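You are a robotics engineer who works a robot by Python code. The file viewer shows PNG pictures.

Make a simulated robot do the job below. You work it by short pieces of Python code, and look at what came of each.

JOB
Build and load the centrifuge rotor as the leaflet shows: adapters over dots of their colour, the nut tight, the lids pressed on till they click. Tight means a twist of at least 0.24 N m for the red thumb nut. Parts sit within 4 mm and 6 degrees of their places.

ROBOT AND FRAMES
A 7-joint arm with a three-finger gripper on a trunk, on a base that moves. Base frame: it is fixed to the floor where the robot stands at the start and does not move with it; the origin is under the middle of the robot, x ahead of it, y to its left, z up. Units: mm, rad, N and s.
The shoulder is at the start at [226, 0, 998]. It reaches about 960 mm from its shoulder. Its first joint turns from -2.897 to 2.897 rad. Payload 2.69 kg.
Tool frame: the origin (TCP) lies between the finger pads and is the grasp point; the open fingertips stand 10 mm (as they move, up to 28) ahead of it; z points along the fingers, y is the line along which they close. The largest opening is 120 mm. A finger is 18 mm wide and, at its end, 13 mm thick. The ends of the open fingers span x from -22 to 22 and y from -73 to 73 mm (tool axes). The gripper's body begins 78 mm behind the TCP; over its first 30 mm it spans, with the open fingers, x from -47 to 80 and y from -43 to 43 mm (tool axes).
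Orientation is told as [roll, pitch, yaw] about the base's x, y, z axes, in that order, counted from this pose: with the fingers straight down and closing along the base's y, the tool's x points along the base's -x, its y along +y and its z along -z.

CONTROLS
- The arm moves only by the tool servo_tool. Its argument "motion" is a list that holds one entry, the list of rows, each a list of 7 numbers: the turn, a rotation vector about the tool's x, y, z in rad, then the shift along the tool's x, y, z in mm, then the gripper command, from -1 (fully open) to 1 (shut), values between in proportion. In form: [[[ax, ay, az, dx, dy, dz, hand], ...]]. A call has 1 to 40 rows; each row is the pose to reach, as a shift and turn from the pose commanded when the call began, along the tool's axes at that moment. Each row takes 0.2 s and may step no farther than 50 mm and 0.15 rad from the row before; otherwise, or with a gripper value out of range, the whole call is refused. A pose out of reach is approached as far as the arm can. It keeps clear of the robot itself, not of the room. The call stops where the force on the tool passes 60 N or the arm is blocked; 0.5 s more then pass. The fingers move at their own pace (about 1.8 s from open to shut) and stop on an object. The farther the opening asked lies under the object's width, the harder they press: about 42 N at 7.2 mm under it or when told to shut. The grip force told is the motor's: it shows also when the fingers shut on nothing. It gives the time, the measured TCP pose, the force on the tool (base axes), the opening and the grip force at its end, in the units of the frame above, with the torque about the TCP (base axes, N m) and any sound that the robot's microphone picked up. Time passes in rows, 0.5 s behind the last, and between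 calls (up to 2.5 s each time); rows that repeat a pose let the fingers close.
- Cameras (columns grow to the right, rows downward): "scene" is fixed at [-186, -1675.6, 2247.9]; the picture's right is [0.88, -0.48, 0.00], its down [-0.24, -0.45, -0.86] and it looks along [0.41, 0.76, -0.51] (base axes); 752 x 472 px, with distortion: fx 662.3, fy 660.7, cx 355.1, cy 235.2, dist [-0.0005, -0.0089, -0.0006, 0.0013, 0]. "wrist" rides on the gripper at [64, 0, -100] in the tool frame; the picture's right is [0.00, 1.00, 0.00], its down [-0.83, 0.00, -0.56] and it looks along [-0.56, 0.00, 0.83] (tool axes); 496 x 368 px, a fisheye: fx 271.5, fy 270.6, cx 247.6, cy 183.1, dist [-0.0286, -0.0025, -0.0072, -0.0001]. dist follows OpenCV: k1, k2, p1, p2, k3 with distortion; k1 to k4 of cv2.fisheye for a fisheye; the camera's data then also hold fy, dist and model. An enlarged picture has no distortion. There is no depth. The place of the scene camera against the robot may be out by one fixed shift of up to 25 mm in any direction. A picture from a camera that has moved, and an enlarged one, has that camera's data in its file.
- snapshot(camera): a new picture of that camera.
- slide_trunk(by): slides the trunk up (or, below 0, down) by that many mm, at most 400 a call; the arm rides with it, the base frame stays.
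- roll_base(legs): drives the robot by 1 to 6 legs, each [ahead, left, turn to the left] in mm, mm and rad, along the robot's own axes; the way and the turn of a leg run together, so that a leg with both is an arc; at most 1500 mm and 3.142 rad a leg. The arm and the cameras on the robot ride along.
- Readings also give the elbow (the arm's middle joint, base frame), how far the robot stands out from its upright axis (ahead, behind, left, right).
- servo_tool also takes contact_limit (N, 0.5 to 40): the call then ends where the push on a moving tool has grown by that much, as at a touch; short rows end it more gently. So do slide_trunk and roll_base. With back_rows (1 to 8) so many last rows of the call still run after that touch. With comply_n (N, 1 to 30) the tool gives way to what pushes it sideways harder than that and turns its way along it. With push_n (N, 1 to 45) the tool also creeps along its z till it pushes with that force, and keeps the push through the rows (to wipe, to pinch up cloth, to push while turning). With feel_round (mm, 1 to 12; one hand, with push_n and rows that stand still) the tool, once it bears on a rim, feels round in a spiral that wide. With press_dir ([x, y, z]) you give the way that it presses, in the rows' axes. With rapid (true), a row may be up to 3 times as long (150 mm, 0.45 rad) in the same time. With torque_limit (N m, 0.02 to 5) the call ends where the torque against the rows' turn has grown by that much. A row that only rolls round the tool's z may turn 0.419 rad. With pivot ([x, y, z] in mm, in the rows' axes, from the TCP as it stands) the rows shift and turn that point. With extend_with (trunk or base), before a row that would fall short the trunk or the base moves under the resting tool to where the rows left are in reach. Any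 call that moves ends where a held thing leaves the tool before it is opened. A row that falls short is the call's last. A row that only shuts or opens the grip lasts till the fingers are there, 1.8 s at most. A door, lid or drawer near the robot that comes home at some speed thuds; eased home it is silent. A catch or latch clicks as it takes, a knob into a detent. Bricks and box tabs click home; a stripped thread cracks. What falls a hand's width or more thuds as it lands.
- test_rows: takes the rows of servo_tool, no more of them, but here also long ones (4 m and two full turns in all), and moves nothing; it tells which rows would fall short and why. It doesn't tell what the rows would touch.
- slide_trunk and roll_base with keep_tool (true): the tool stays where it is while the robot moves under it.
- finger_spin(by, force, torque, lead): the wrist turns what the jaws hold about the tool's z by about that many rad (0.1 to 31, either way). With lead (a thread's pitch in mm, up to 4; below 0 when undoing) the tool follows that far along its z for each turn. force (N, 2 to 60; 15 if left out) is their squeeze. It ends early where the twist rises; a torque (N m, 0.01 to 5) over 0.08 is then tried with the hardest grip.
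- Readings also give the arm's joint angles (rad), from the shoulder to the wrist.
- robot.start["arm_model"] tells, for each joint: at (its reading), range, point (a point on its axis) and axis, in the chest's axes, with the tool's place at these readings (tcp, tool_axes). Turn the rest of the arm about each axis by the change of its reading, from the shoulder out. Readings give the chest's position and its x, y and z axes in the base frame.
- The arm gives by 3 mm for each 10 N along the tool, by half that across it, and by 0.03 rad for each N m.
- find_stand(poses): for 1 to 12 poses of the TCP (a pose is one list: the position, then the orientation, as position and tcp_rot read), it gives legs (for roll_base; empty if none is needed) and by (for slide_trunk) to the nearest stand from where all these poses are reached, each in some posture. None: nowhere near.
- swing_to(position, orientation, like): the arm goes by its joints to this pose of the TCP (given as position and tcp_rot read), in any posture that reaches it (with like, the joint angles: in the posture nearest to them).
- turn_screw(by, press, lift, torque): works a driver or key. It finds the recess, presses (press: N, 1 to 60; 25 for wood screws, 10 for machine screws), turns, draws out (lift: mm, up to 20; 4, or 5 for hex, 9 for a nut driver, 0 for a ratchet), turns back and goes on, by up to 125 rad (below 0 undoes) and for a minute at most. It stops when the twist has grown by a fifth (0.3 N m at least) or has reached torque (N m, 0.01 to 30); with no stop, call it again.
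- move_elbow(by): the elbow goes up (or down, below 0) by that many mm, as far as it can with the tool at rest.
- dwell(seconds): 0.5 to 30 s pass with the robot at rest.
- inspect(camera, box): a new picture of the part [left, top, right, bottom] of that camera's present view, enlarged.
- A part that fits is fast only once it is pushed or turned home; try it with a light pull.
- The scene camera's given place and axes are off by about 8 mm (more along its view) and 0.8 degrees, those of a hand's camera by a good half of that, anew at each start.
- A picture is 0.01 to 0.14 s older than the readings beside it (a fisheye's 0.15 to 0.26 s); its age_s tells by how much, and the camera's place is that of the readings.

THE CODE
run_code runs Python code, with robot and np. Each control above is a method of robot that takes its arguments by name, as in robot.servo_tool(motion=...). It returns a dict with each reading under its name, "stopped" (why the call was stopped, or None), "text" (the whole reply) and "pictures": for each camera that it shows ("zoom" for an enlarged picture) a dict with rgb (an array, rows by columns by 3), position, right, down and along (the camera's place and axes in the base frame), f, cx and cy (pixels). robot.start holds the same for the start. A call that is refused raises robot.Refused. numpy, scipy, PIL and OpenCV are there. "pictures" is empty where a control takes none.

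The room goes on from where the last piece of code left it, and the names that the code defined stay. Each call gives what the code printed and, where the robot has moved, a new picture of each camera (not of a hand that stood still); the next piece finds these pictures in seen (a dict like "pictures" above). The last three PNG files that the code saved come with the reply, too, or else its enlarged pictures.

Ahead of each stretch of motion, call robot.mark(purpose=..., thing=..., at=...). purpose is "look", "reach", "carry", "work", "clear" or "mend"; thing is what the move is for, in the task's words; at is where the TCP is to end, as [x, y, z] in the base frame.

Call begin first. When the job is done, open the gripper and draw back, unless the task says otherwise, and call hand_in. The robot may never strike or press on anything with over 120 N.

Request:
begin()

```text
The code runs in /workdir/runs/start0.
t: 0.0
position: [381.5, 259.6, 1138.6]
tcp_rot: [0.001, 0.001, 0.0]
force: [-0.3, 0.1, -0.7]
torque: [0.05, -0.01, 0.03]
width: 120.0
grip_force: 0.0
joint angles: [0.15, 2.089, -0.801, 1.88, -0.761, 2.011, -1.007]
elbow: [528.8, -21.3, 1196.3]
trunk travel left (down, up): [-575.0, 38.0]
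robot x, y, heading: [1.1, 2.3, 0.003]
stands out: [605.0, 306.0, 341.0, 306.0]
chest position: [126.4, -0.1, 998.5]
chest axes: [[1.0, 0.0, 0.0], [0.0, 1.0, 0.0], [0.0, 0.0, 1.0]]
at 0 s; pictures: scene, wrist
```

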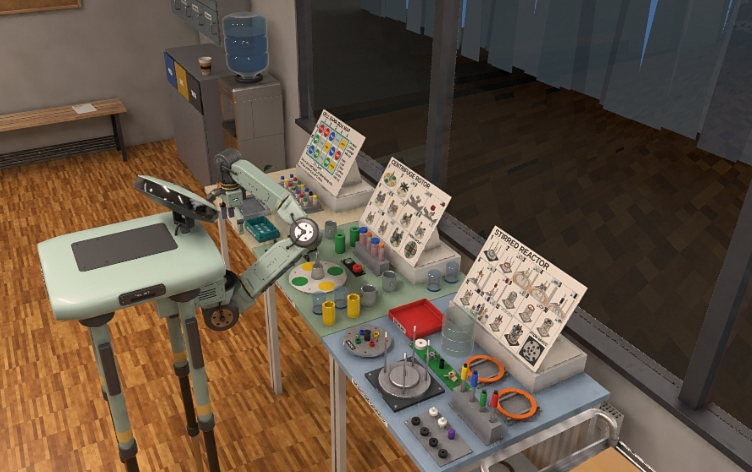

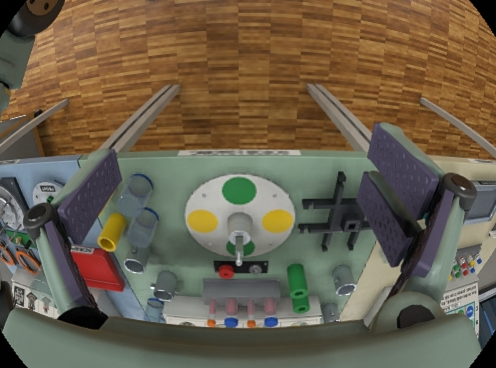

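```python
from PIL import Image
print(robot.start.keys())
for k,v in robot.start.items():
    if k not in('pictures',): print(k, v)
for c,p in robot.start['pictures'].items():
    print(c,{k:v for k,v in p.items() if k!='rgb'})
r=robot.inspect(camera='scene',box=[350,150,460,275])
print(r['text'])
Image.fromarray(r['pictures']['zoom']['rgb']).save('leaf.png')
r=robot.inspect(camera='scene',box=[275,205,470,335])
Image.fromarray(r['pictures']['zoom']['rgb']).save('parts.png')
print({k:v for k,v in r['pictures']['zoom'].items() if k!='rgb'}, r['pictures']['zoom']['rgb'].shape)
```

```text
dict_keys(['stopped', 'text', 't', 'position', 'tcp_rot', 'force', 'torque', 'width', 'grip_force', 'joint angles', 'elbow', 'trunk travel left (down, up)', 'robot x, y, heading', 'stands out', 'chest position', 'chest axes', 'pictures', 'arm_model'])
stopped None
text t: 0.0
position: [381.5, 259.6, 1138.6]
tcp_rot: [0.001, 0.001, 0.0]
force: [-0.3, 0.1, -0.7]
torque: [0.05, -0.01, 0.03]
width: 120.0
grip_force: 0.0
joint angles: [0.15, 2.089, -0.801, 1.88, -0.761, 2.011, -1.007]
elbow: [528.8, -21.3, 1196.3]
trunk travel left (down, up): [-575.0, 38.0]
robot x, y, heading: [1.1, 2.3, 0.003]
stands out: [605.0, 306.0, 341.0, 306.0]
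chest position: [126.4, -0.1, 998.5]
chest axes: [[1.0, 0.0, 0.0], [0.0, 1.0, 0.0], [0.0, 0.0, 1.0]]
t 0.0
position [381.5, 259.6, 1138.6]
tcp_rot [0.001, 0.001, 0.0]
force [-0.3, 0.1, -0.7]
torque [0.05, -0.01, 0.03]
width 120.0
grip_force 0.0
joint angles [0.15, 2.089, -0.801, 1.88, -0.761, 2.011, -1.007]
elbow [528.8, -21.3, 1196.3]
trunk travel left (down, up) [-575.0, 38.0]
robot x, y, heading [1.1, 2.3, 0.003]
stands out [605.0, 306.0, 341.0, 306.0]
chest position [126.4, -0.1, 998.5]
chest axes [[1.0, 0.0, 0.0], [0.0, 1.0, 0.0], [0.0, 0.0, 1.0]]
arm_model {'at': [0.1501, 2.08829, -0.8018, 1.87989, -0.76131, 2.00992, -1.00775], 'range': [[-2.86234, 2.86234], [-1.15192, 2.16421], [-2.56563, 2.56563], [0.03491, 2.56563], [-2.86234, 2.86234], [-2.00713, 2.00713], [-3.00197, 3.00197]], 'point': [[100.0, 0.0, 100.0], [100.0, 0.0, 0.0], [192.8, -14.0, 53.4], [401.1, -19.9, 199.4], [371.9, 72.1, 271.5], [253.6, 259.5, 375.6], [253.6, 259.5, 305.6]], 'axis': [[0.0, 0.0, -1.0], [-0.1496, -0.9888, 0.0], [0.8593, -0.13, 0.4948], [-0.4556, -0.6344, 0.6245], [-0.483, 0.7654, 0.4252], [-0.8457, -0.5337, 0.0002], [-0.0001, -0.0001, -1.0]], 'slides': [False, False, False, False, False, False, False], 'tcp': [253.6, 259.4, 140.2], 'tool_axes': [[-1.0, 0.0001, 0.0001], [0.0001, 1.0, -0.0001], [-0.0001, -0.0001, -1.0]]}
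scene {'position': array([ -186. , -1675.6,  2247.9]), 'right': array([ 0.8799, -0.4751,  0.    ]), 'down': array([-0.2421, -0.4483, -0.8605]), 'along': array([ 0.4088,  0.7571, -0.5095]), 'f': 662.3, 'cx': 355.1, 'cy': 235.2, 'fy': 660.7, 'dist': array([-0.0005, -0.0089, -0.0006,  0.0013,  0.    ]), 'model': 'radial', 'age_s': 0.082}
wrist {'position': array([ 316.6,  258.3, 1238.3]), 'right': array([-4.7e-03,  1.0e+00, -1.0e-04]), 'down': array([0.8311, 0.0039, 0.5561]), 'along': array([ 0.5561,  0.0025, -0.8311]), 'f': 271.5, 'cx': 247.6, 'cy': 183.1, 'fy': 270.6, 'dist': array([-0.0286, -0.0025, -0.0072, -0.0001]), 'model': 'fisheye', 'age_s': 0.234}
3.76 times; it has an f, cx and cy of its own
{'position': array([ -186. , -1675.6,  2247.9]), 'right': array([ 0.8799, -0.4751,  0.    ]), 'down': array([-0.2421, -0.4483, -0.8605]), 'along': array([ 0.4088,  0.7571, -0.5095]), 'f': 2396.2, 'cx': 313.2, 'cy': 109.3, 'age_s': 0.082} (472, 752, 3)
at 0 s; pictures: leaf.png, parts.png
```

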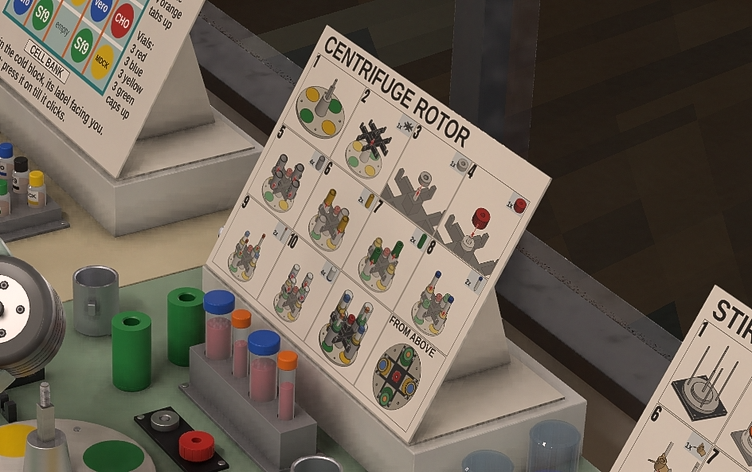

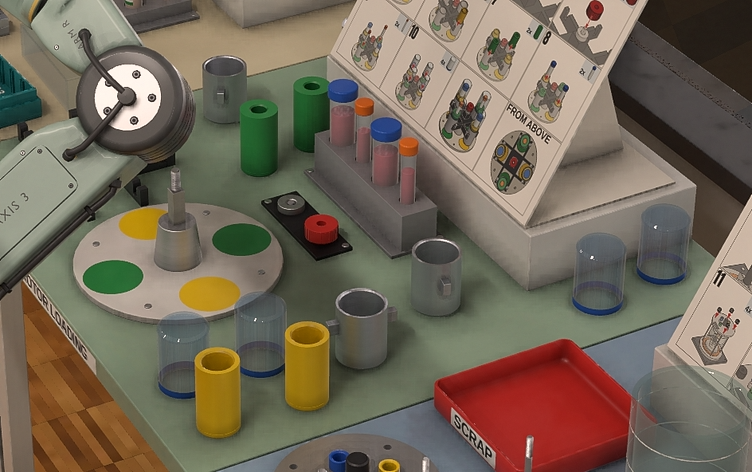

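```python
import cv2
def zoom(cam,box,name=None,scale=1):
    r=robot.inspect(camera=cam,box=[int(b) for b in box])
    p=r['pictures']['zoom']
    if name:
        im=Image.fromarray(p['rgb'])
        if scale!=1: im=im.resize((int(im.width*scale),int(im.height*scale)),Image.LANCZOS)
        im.save(name)
    return p
a=zoom('scene',[365,155,450,225],'a.png',2)
b=zoom('scene',[352,200,440,270],'b.png',2)
print(a['f'],b['f'])
c=zoom('wrist',[90,130,400,340],'c.png',2)
print(c['f'])
```

```text
4453.8 4448.4
321.1
at 0 s; pictures: a.png, b.png, c.png
```

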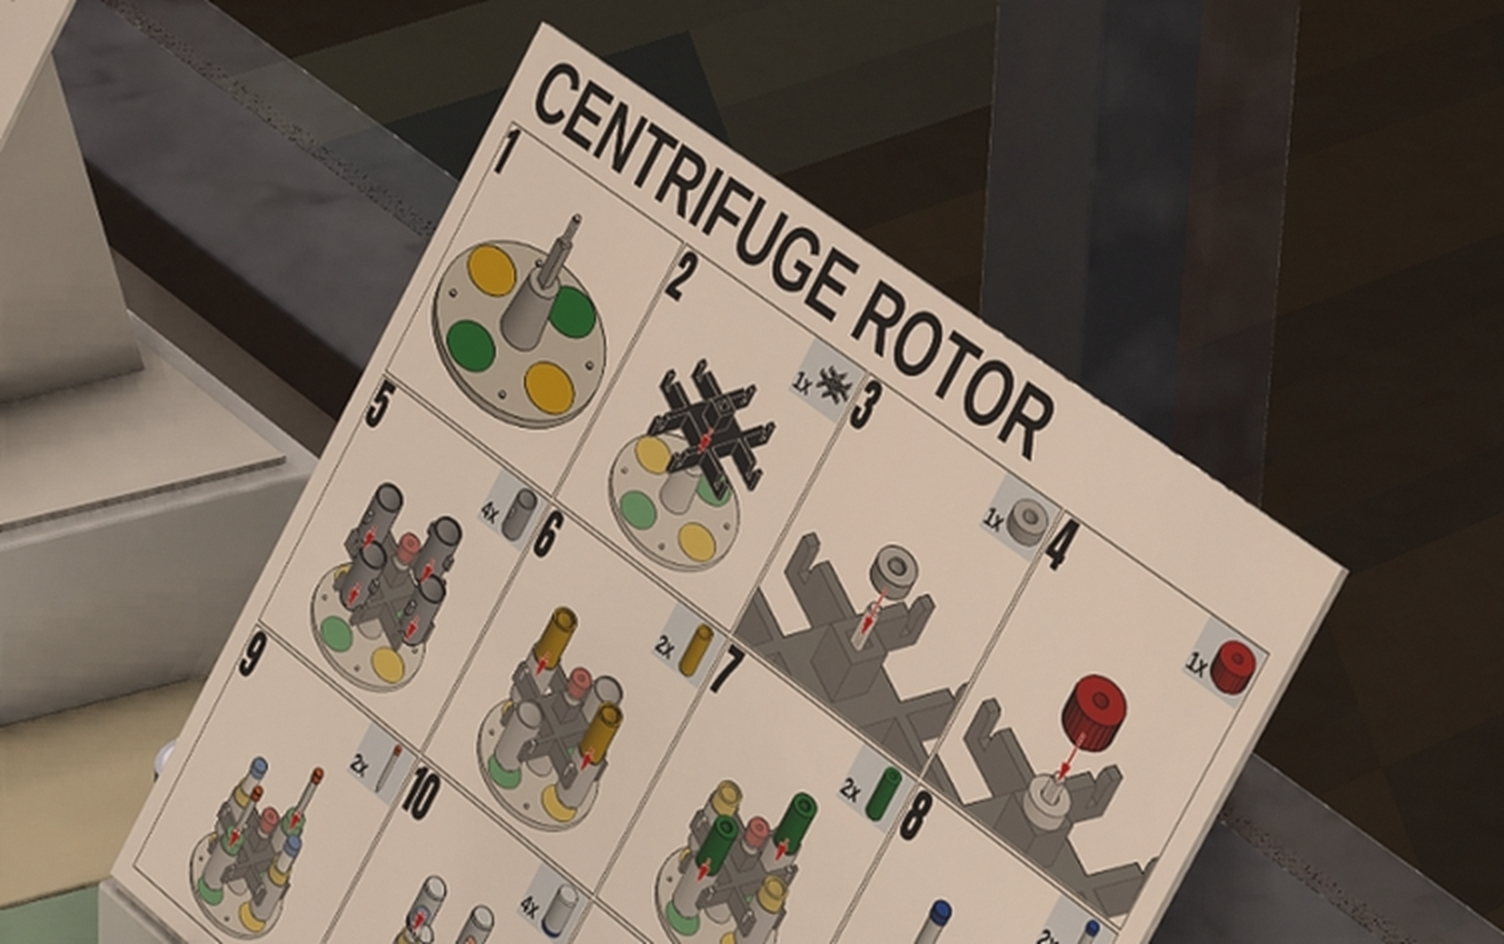

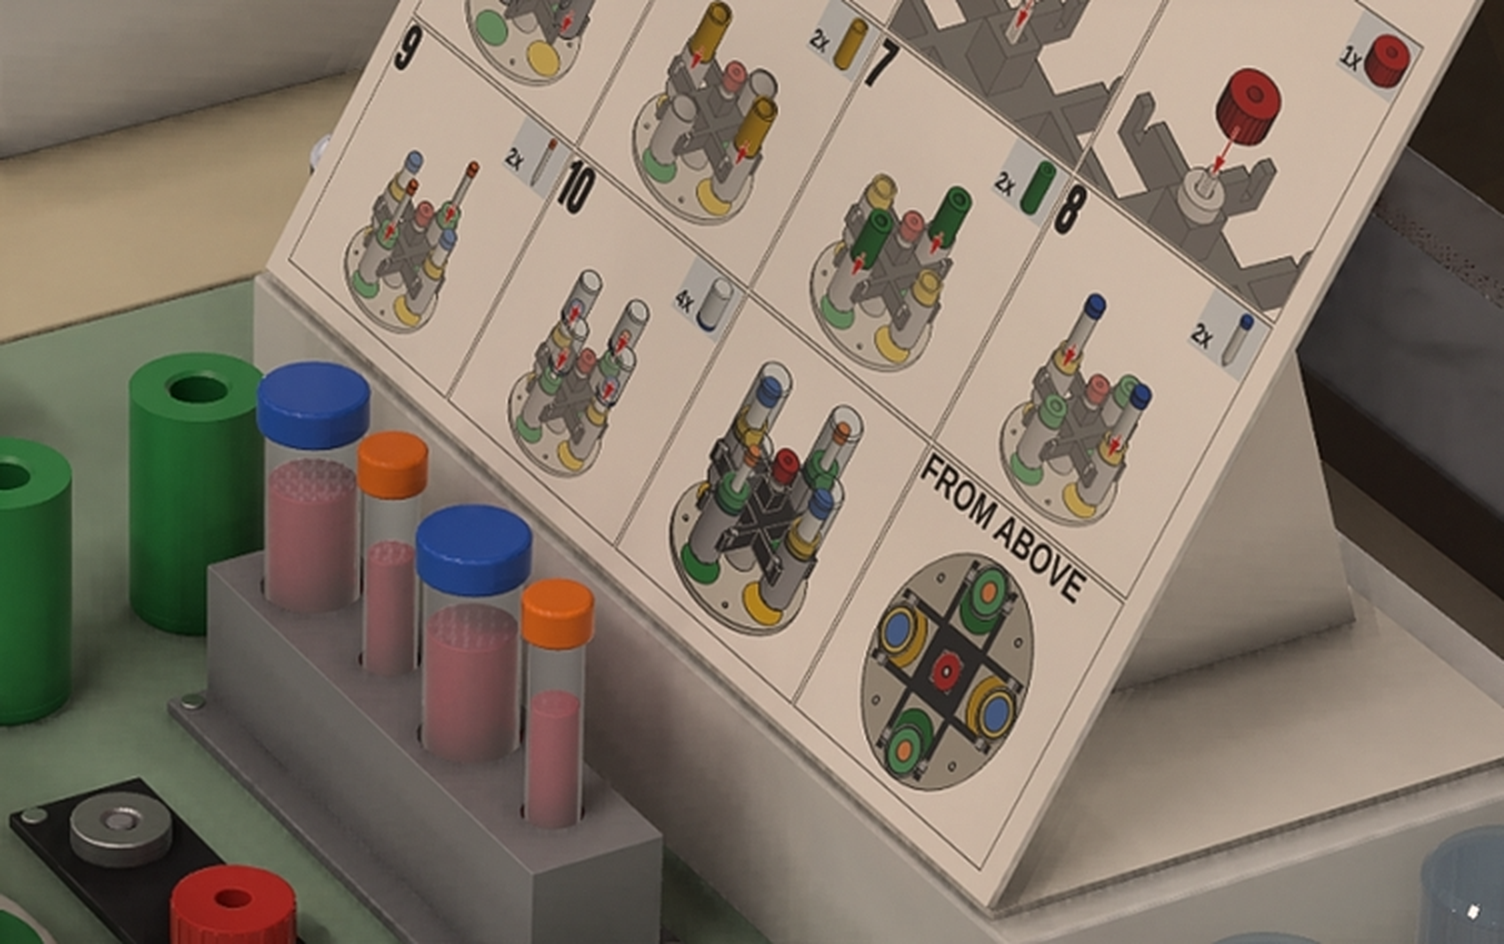

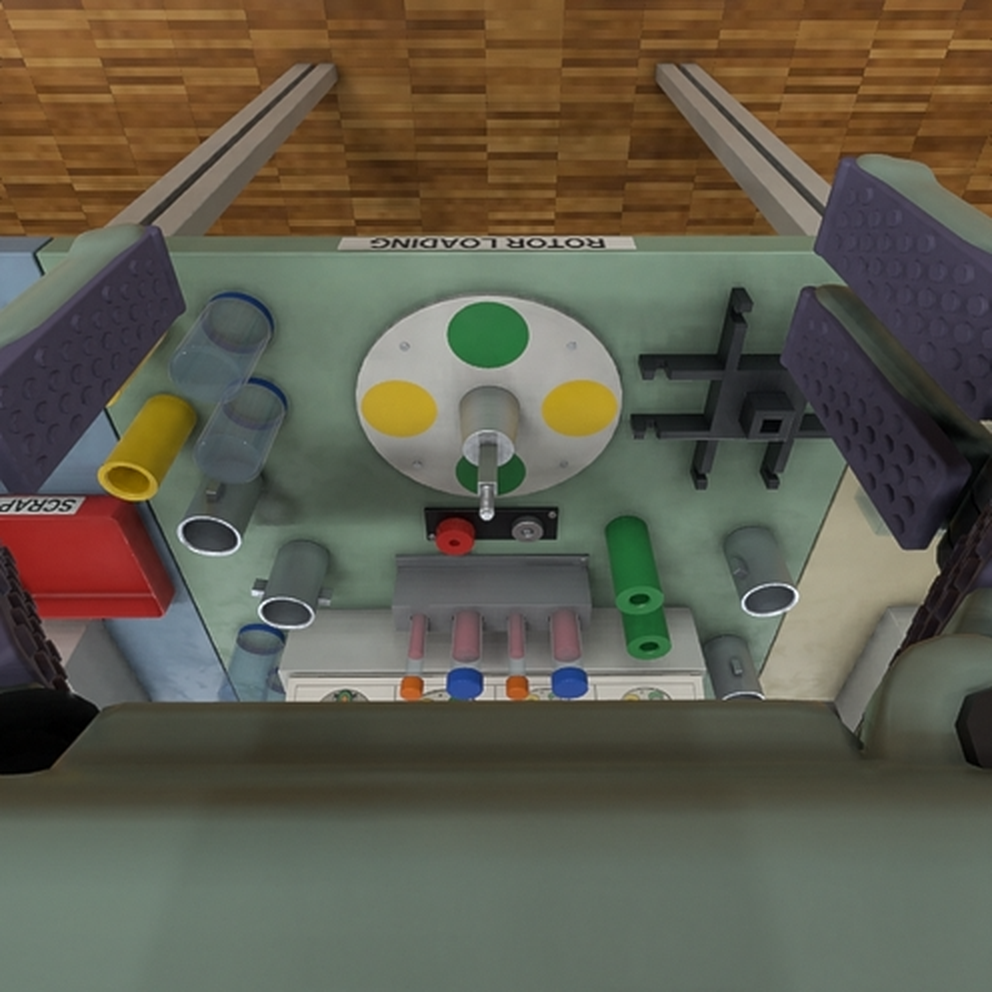

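```python
Z={}
Z['w_yoke']=zoom('wrist',[290,160,380,260],'a.png',2)
Z['w_base']=zoom('wrist',[180,165,300,285],'b.png',2)
Z['s_base']=zoom('scene',[283,240,368,300],'c.png',2)
for k in Z: print(k,{kk:v for kk,v in Z[k].items() if kk!='rgb'},Z[k]['rgb'].shape)
```

```text
w_yoke {'position': array([ 316.6,  258.3, 1238.3]), 'right': array([-4.7e-03,  1.0e+00, -1.0e-04]), 'down': array([0.8311, 0.0039, 0.5561]), 'along': array([ 0.5561,  0.0025, -0.8311]), 'f': 1190.9, 'cx': -175.8, 'cy': 111.5, 'age_s': 0.234} (496, 496, 3)
w_base {'position': array([ 316.6,  258.3, 1238.3]), 'right': array([-4.7e-03,  1.0e+00, -1.0e-04]), 'down': array([0.8311, 0.0039, 0.5561]), 'along': array([ 0.5561,  0.0025, -0.8311]), 'f': 1043.0, 'cx': 280.4, 'cy': 71.3, 'age_s': 0.234} (496, 496, 3)
s_base {'position': array([ -186. , -1675.6,  2247.9]), 'right': array([ 0.8799, -0.4751,  0.    ]), 'down': array([-0.2421, -0.4483, -0.8605]), 'along': array([ 0.4088,  0.7571, -0.5095]), 'f': 5194.0, 'cx': 608.3, 'cy': -37.9, 'age_s': 0.082} (472, 752, 3)
at 0 s; pictures: a.png, b.png, c.png
```

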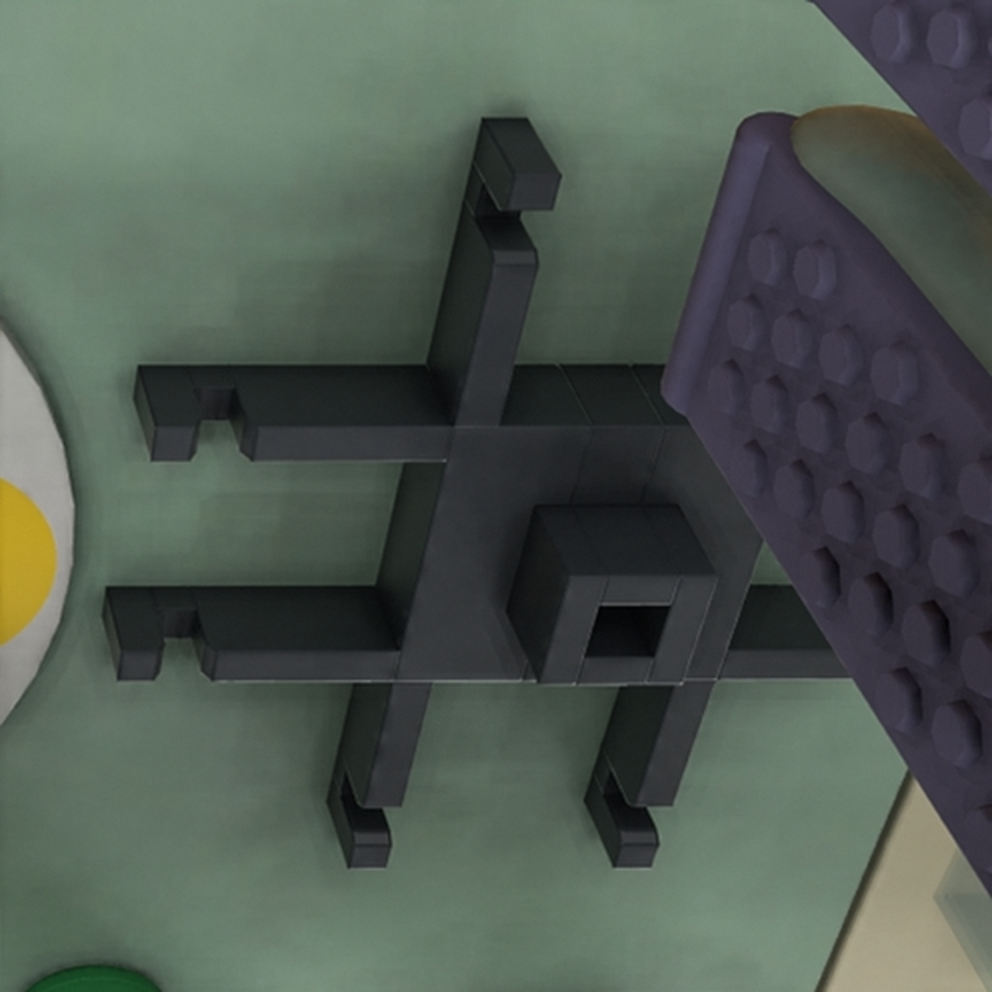

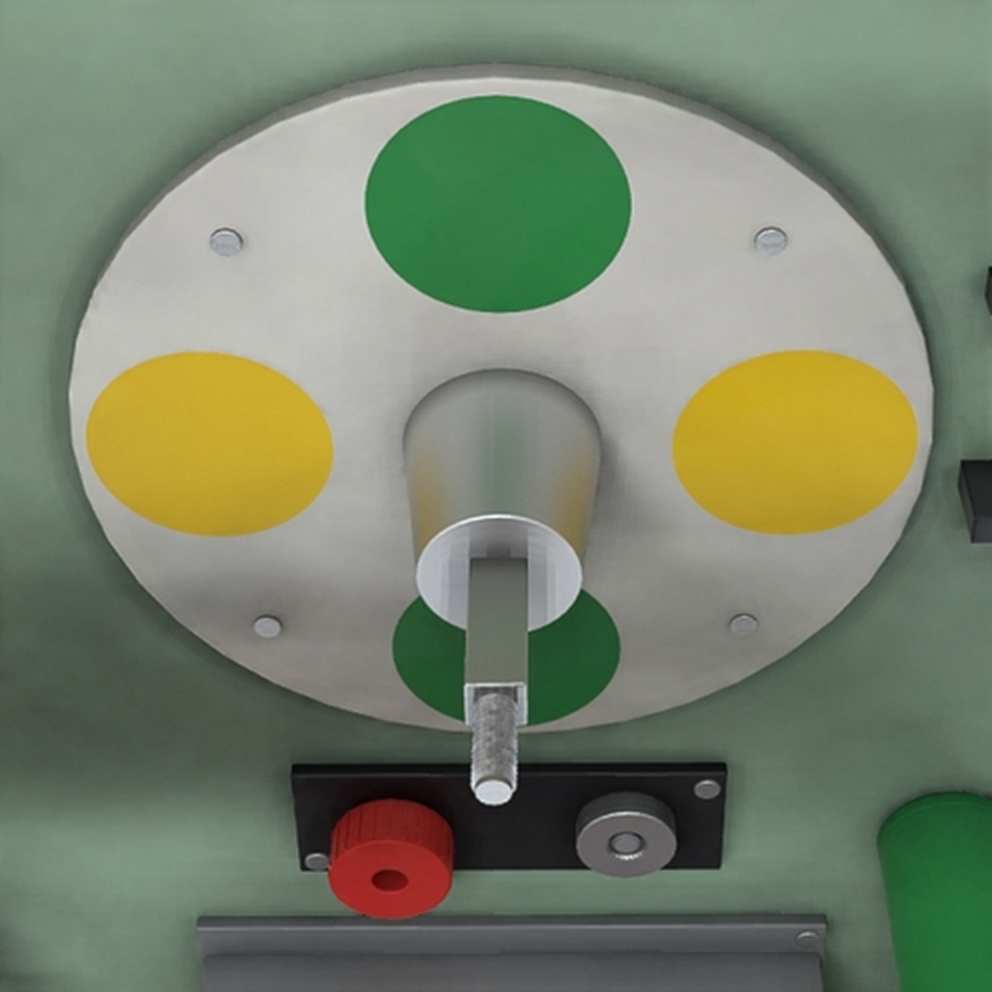

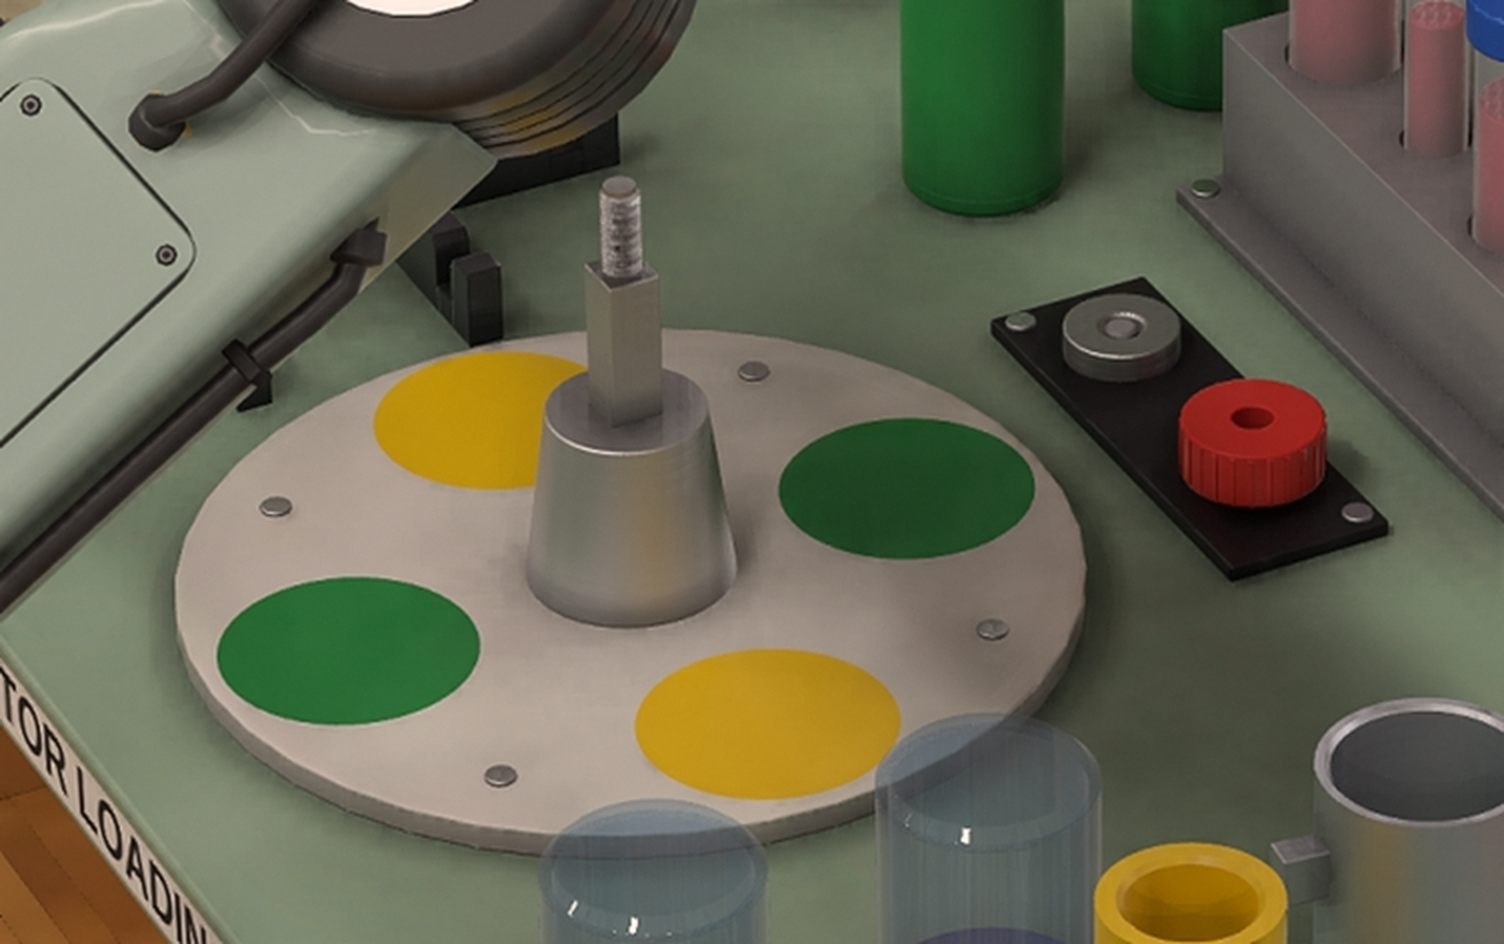

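```python
np.set_printoptions(precision=2,suppress=True,linewidth=150)
def ray(p,U,V,s=2):
    u=(U+0.5)/s-0.5; v=(V+0.5)/s-0.5
    d=np.array(p['along'])+np.array(p['right'])*(u-p['cx'])/p['f']+np.array(p['down'])*(v-p['cy'])/p['f']
    return np.array(p['position'],float), d/np.linalg.norm(d)
def tri(*rays):
    A=np.zeros((3,3));b=np.zeros(3)
    for o,d in rays:
        M=np.eye(3)-np.outer(d,d);A+=M;b+=M@o
    x=np.linalg.solve(A,b)
    return x,[float(np.linalg.norm(np.cross(x-o,d))) for o,d in rays]
def onz(r,z):
    o,d=r; return o+d*(z-o[2])/d[2]
def proj(p,X,s=2):
    X=np.array(X,float)-p['position']
    z=X@p['along']
    u=p['cx']+p['f']*(X@p['right'])/z; v=p['cy']+p['f']*(X@p['down'])/z
    return np.stack([(u+0.5)*s-0.5,(v+0.5)*s-0.5],-1)
pairs={'riv -x-y':((226,241),(500,774)),'riv -x+y':((771,240),(275,505)),'riv +x-y':((267,626),(992,628)),'riv+x+y':((742,624),(753,370)),
'tip':((493,792),(620,185)),'nut':((390,880),(1252,417)),'washer':((626,843),(1122,325)),'pr1':((707,789),(1020,320)),'pr2':((316,861),(1356,511)),'rackriv':((807,938),(1204,186))}
for k,(a,b) in pairs.items():
    print(k,tri(ray(Z['w_base'],*a),ray(Z['s_base'],*b)))
```

```text
riv -x-y (array([622.35, 176.76, 822.87]), [1.4186337893841041, 1.4186337893841727])
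riv -x+y (array([623.92, 311.72, 819.39]), [1.4629494927111169, 1.4629494927109719])
riv +x-y (array([754.26, 176.85, 823.65]), [3.225791573634389, 3.2257915736341127])
riv+x+y (array([755.5 , 310.74, 821.06]), [3.2828920006002176, 3.2828920006005946])
tip (array([690.09, 244.12, 932.41]), [3.3784860191671937, 3.3784860191670933])
nut (array([843.12, 208.52, 839.99]), [4.328439223097609, 4.3284392230975675])
washer (array([844.08, 279.38, 826.15]), [4.017192425609886, 4.017192425609872])
pr1 (array([827.71, 303.73, 818.95]), [4.137702785977633, 4.137702785977796])
pr2 (array([858.88, 183.74, 821.52]), [4.201164410811923, 4.201164410812047])
rackriv (array([899.48, 338.71, 819.14]), [4.579883708559634, 4.5798837085596835])
at 0 s; pictures: none, as the robot has not moved
```

```python
Z['s_front']=zoom('scene',[305,275,400,335],'a.png',2)
Z['s_back']=zoom('scene',[315,215,400,275],'b.png',2)
Z['s_right']=zoom('scene',[375,250,470,310],'c.png',2)
```

```text
at 0 s; pictures: a.png, b.png, c.png
```

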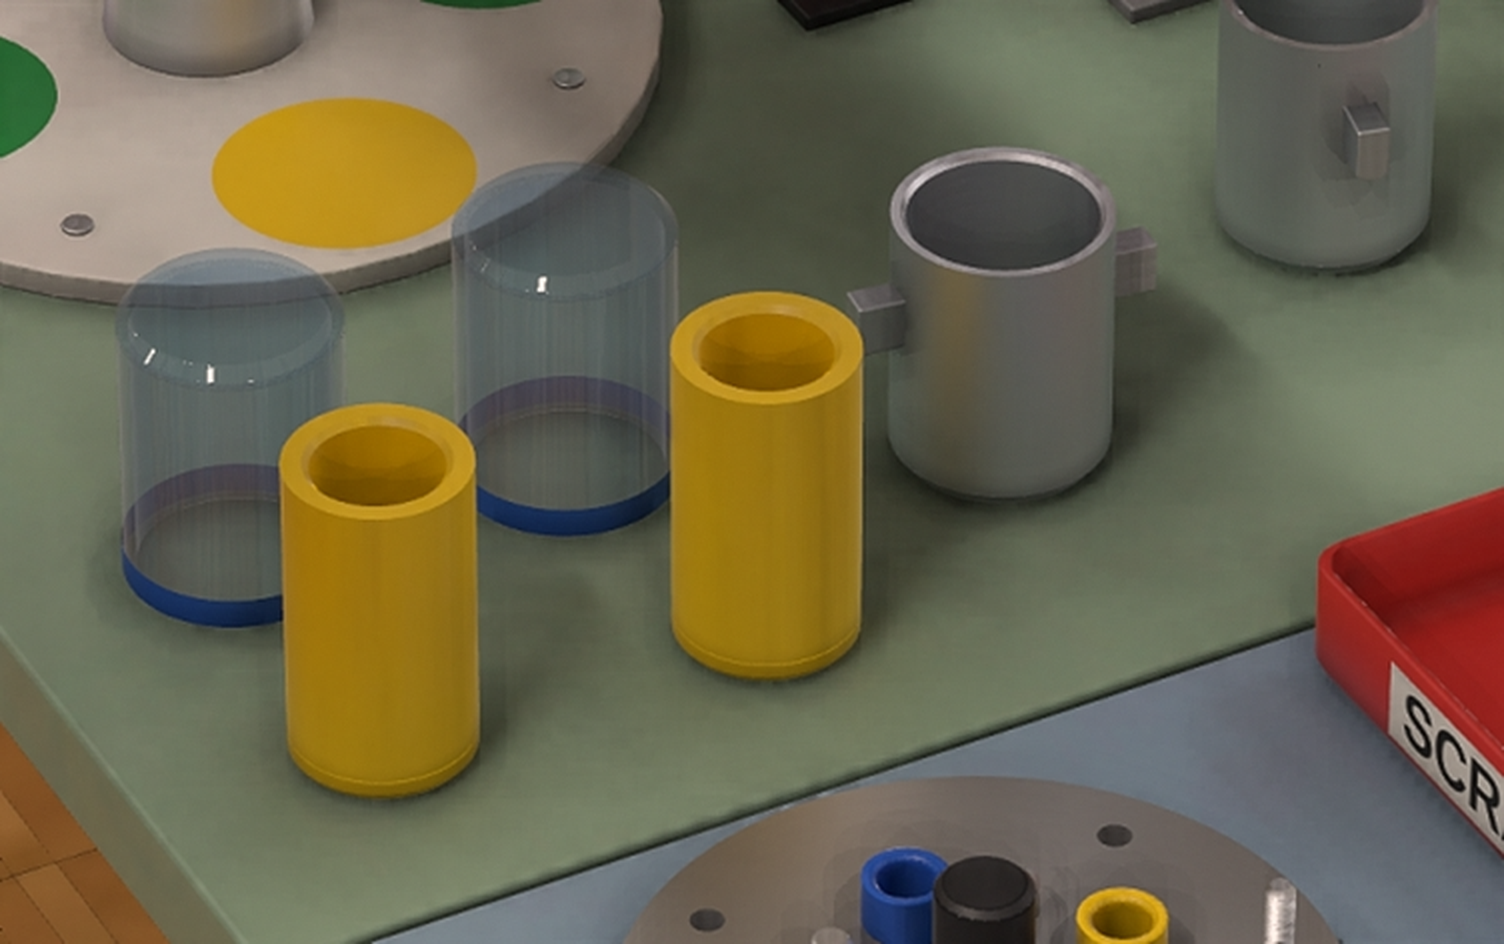

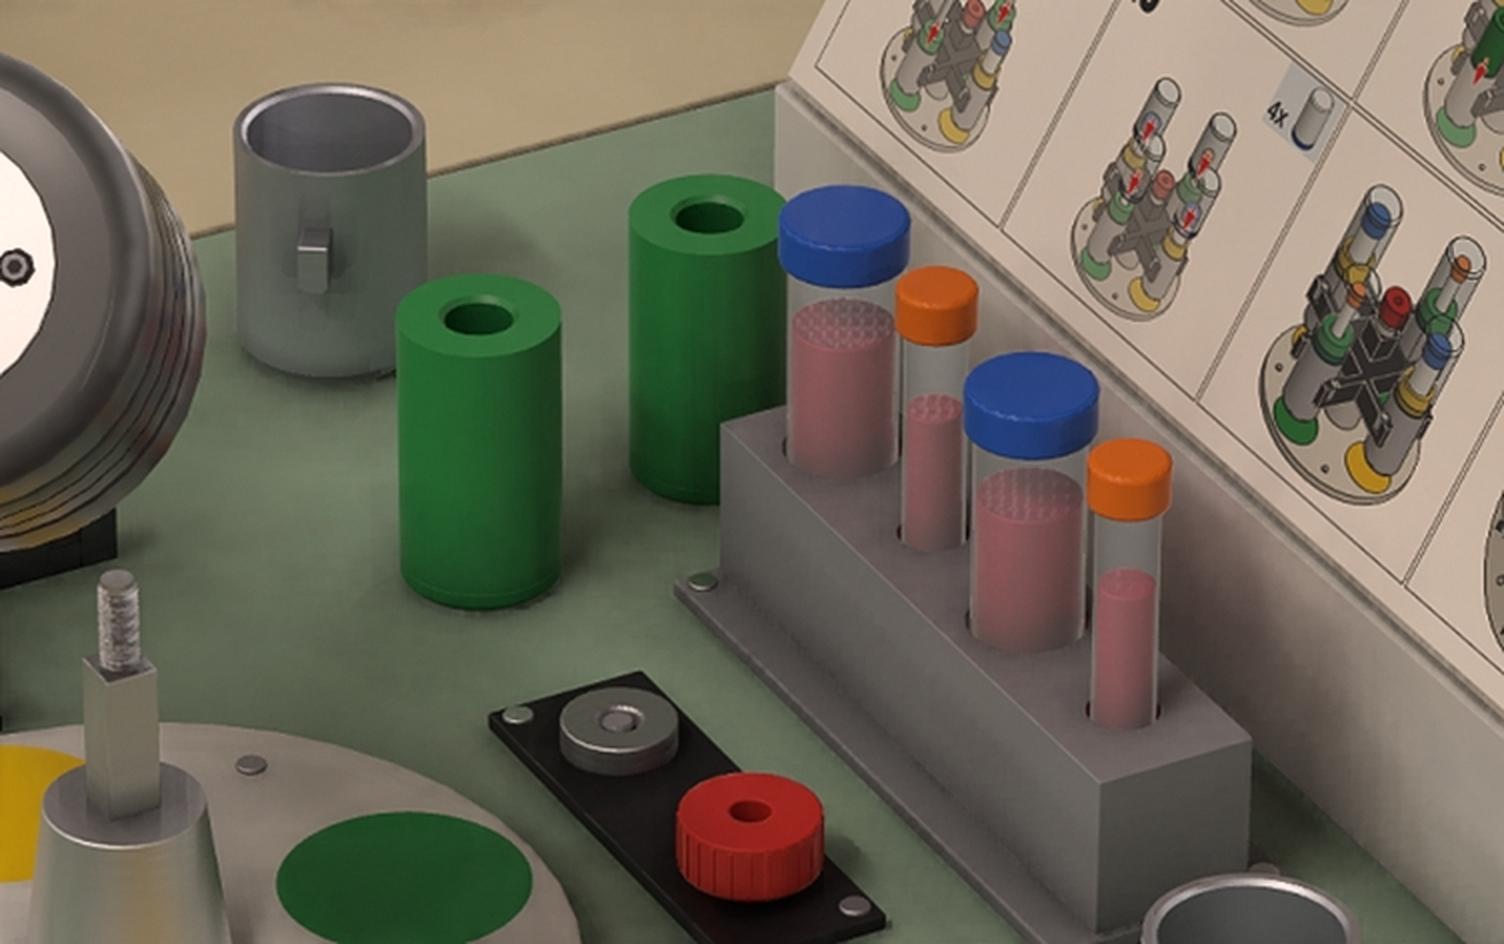

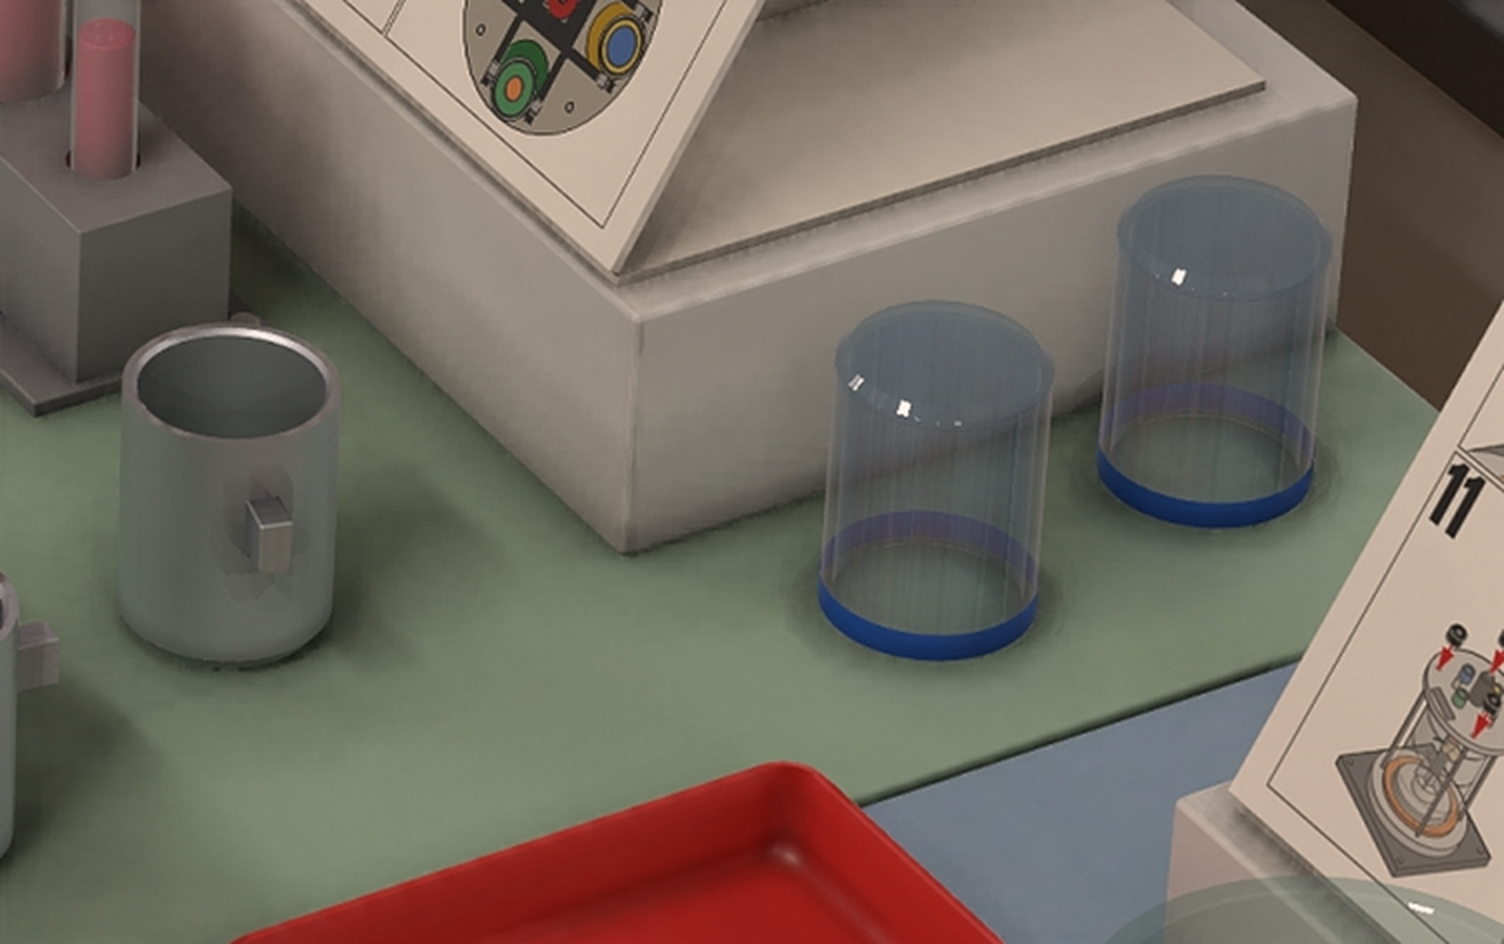

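```python
Z['w_left']=zoom('wrist',[85,165,195,285],'a.png',2)
Z['w_right']=zoom('wrist',[275,245,375,335],'b.png',2)
Z['w_mid']=zoom('wrist',[135,245,290,340],'c.png',2)
```

```text
at 0 s; pictures: a.png, b.png, c.png
```

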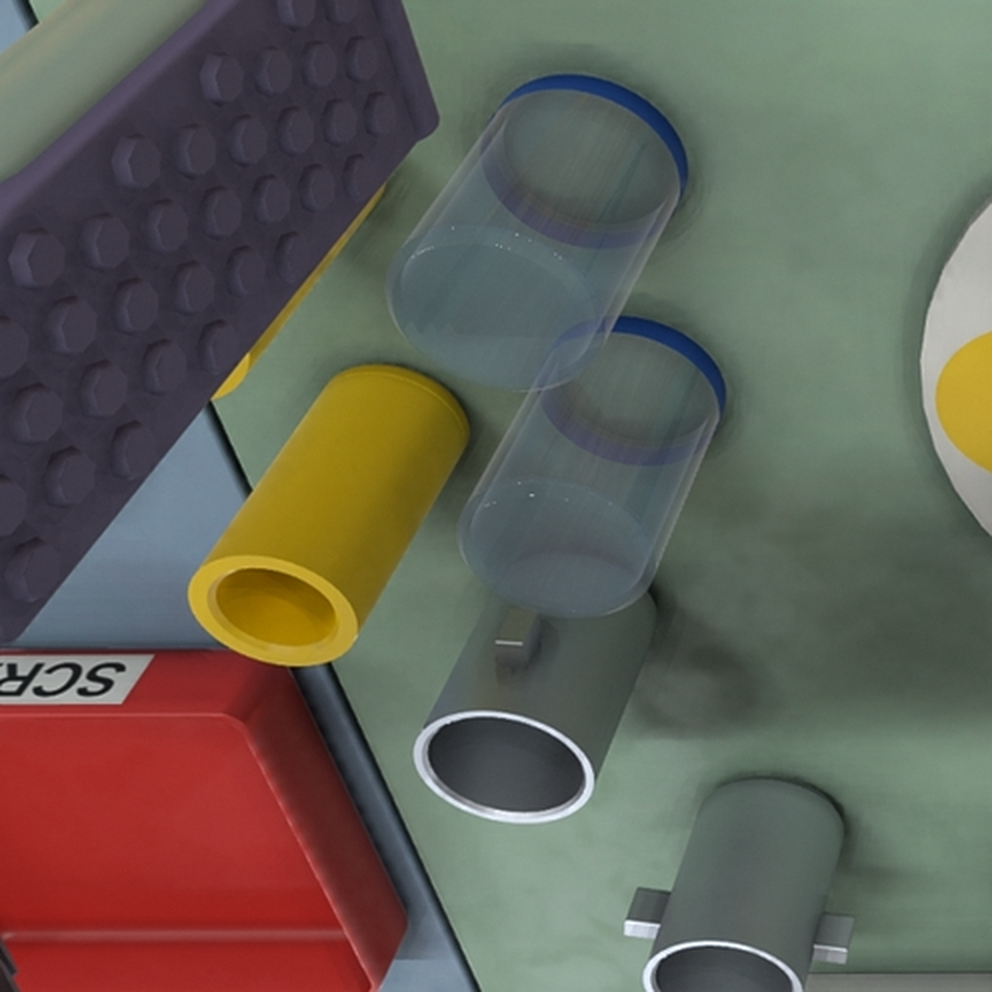

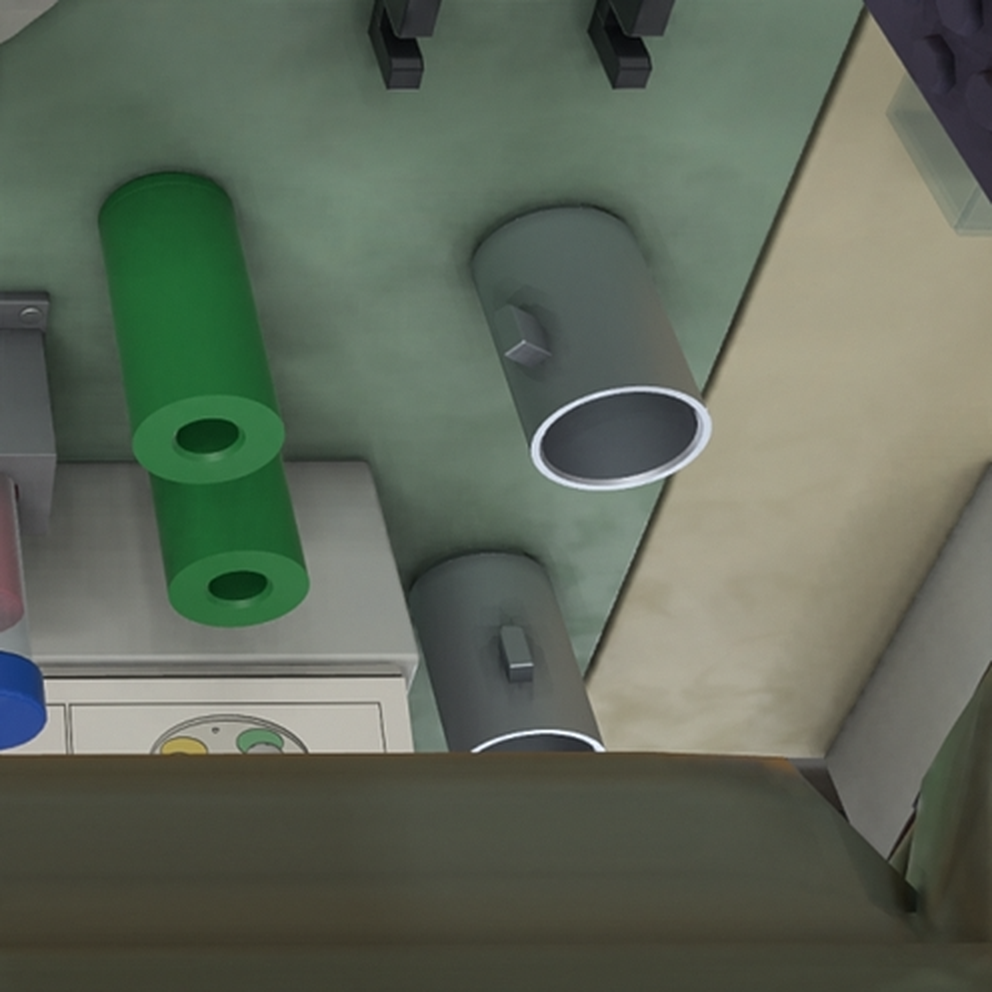

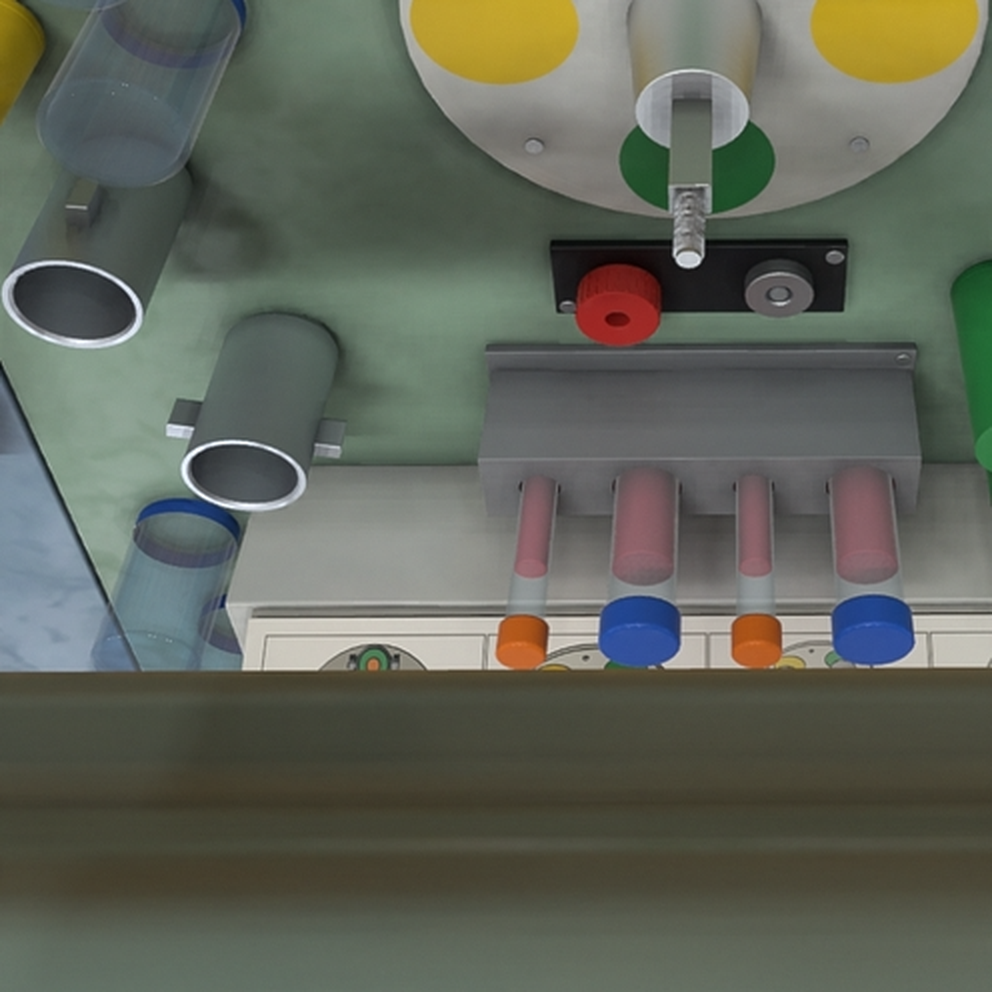

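```python
def T(n1,a,n2,b): 
    return tri(ray(Z[n1],*a),ray(Z[n2],*b))
print('B1',T('w_left',(505,765),'s_front',(1003,210)))
print('B2',T('w_mid',(244,474),'s_right',(231,382)))
print('B3',T('w_right',(621,438),'s_back',(330,128)))
print('G1',T('w_right',(208,438),'s_back',(479,316)))
print('G2',T('w_right',(238,587),'s_back',(708,215)))
print('Y2',T('w_left',(273,610),'s_front',(767,348)))
print('L1 bot',T('w_left',(585,160),'s_front',(232,545)))
print('L2 bot',T('w_left',(633,390),'s_front',(566,455)))
print('L1 top',T('w_left',(495,310),'s_front',(230,312)))
print('L2 top',T('w_left',(558,548),'s_front',(565,226)))
print('blue1',T('w_mid',(874,638),'s_back',(845,218)))
print('or1',T('w_mid',(757,650),'s_back',(937,288)))
print('blue2',T('w_mid',(640,638),'s_back',(1031,386)))
print('or2',T('w_mid',(521,650),'s_back',(1130,460)))
print('Y1',onz(ray(Z['s_front'],378,461),905))
print('L3',onz(ray(Z['s_right'],928,585),818),onz(ray(Z['s_right'],1206,455),818))
print('B4 base near',onz(ray(Z['w_right'],478,553),815))
print('leaflet base corner',onz(ray(Z['s_right'],628,552),815),onz(ray(Z['w_right'],370,462),815))
for nm,px in {'hub':(628,630),'armtipL1':(138,366),'armtipL2':(105,588),'n':(482,119),'n2':(527,119)}.items():
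    print(nm,[onz(ray(Z['w_yoke'],*px),z) for z in (815,840,860)])
print('sq top',T('w_base',(495,703),'s_base',(622,270)),'cone top',T('w_base',(499,574),'s_base',(627,408)))
```

```text
B1 (array([777.33,   4.84, 883.84]), [3.2499344916786383, 3.2499344916785566])
B2 (array([890.23,  49.2 , 883.51]), [4.473676573631209, 4.473676573631518])
B3 (array([876.91, 508.4 , 876.36]), [5.470723630640242, 5.470723630640444])
G1 (array([856.26, 379.9 , 890.05]), [5.182267896221708, 5.182267896221856])
G2 (array([932.52, 397.61, 890.94]), [5.838265575207559, 5.838265575207185])
Y2 (array([696.24, -32.59, 896.4 ]), [2.7611153449691597, 2.761115344969167])
L1 bot (array([600.88,  47.75, 821.35]), [1.394646737055919, 1.3946467370557531])
L2 bot (array([684.14,  43.07, 821.27]), [2.209908949228377, 2.209908949228093])
L1 top (array([602.1 ,  47.68, 885.78]), [1.192962806375684, 1.1929628063757427])
L2 top (array([684.68,  43.39, 885.22]), [2.147899580597051, 2.147899580596884])
blue1 (array([928.57, 317.35, 931.28]), [5.174431303651307, 5.174431303651377])
or1 (array([927.95, 268.57, 936.28]), [5.353977988807452, 5.353977988807519])
blue2 (array([927.42, 220.35, 932.56]), [4.681225756269681, 4.681225756269803])
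or2 (array([927.16, 171.62, 937.49]), [4.74670235742627, 4.746702357426419])
Y1 [593.97 -42.25 905.  ]
L3 [1038.2   -26.99  818.  ] [1128.57  -13.58  818.  ]
B4 base near [1056.99  520.28  815.  ]
leaflet base corner [985.14  22.11 815.  ] [998.13 470.04 815.  ]
hub [array([716.77, 496.47, 815.  ]), array([693.14, 482.4 , 840.  ]), array([674.23, 471.15, 860.  ])]
armtipL1 [array([637.51, 368.7 , 815.  ]), array([618.56, 362.18, 840.  ]), array([603.39, 356.96, 860.  ])]
armtipL2 [array([703.8 , 368.71, 815.  ]), array([680.93, 362.19, 840.  ]), array([662.63, 356.98, 860.  ])]
n [array([572.89, 432.51, 815.  ]), array([557.76, 422.23, 840.  ]), array([545.65, 413.99, 860.  ])]
n2 [array([572.85, 441.86, 815.  ]), array([557.71, 431.02, 840.  ]), array([545.61, 422.35, 860.  ])]
sq top (array([689.73, 244.07, 907.98]), [2.978670641279347, 2.9786706412790576]) cone top (array([689.72, 244.16, 867.73]), [2.498787417834892, 2.498787417834944])
at 0 s; pictures: none, as the robot has not moved
```

```python
Z['s_hand']=zoom('scene',[185,140,290,235],'a.png',2)
Z['s_leaf']=zoom('scene',[300,145,480,300],'b.png',2)
Z['w_all']=zoom('wrist',[60,50,440,330],'c.png',2)
print(proj(Z['s_hand'],[381.5,259.6,1138.6]),Z['s_hand']['f'])
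```

```text
[700.18 799.28] 3278.0
at 0 s; pictures: a.png, b.png, c.png
```

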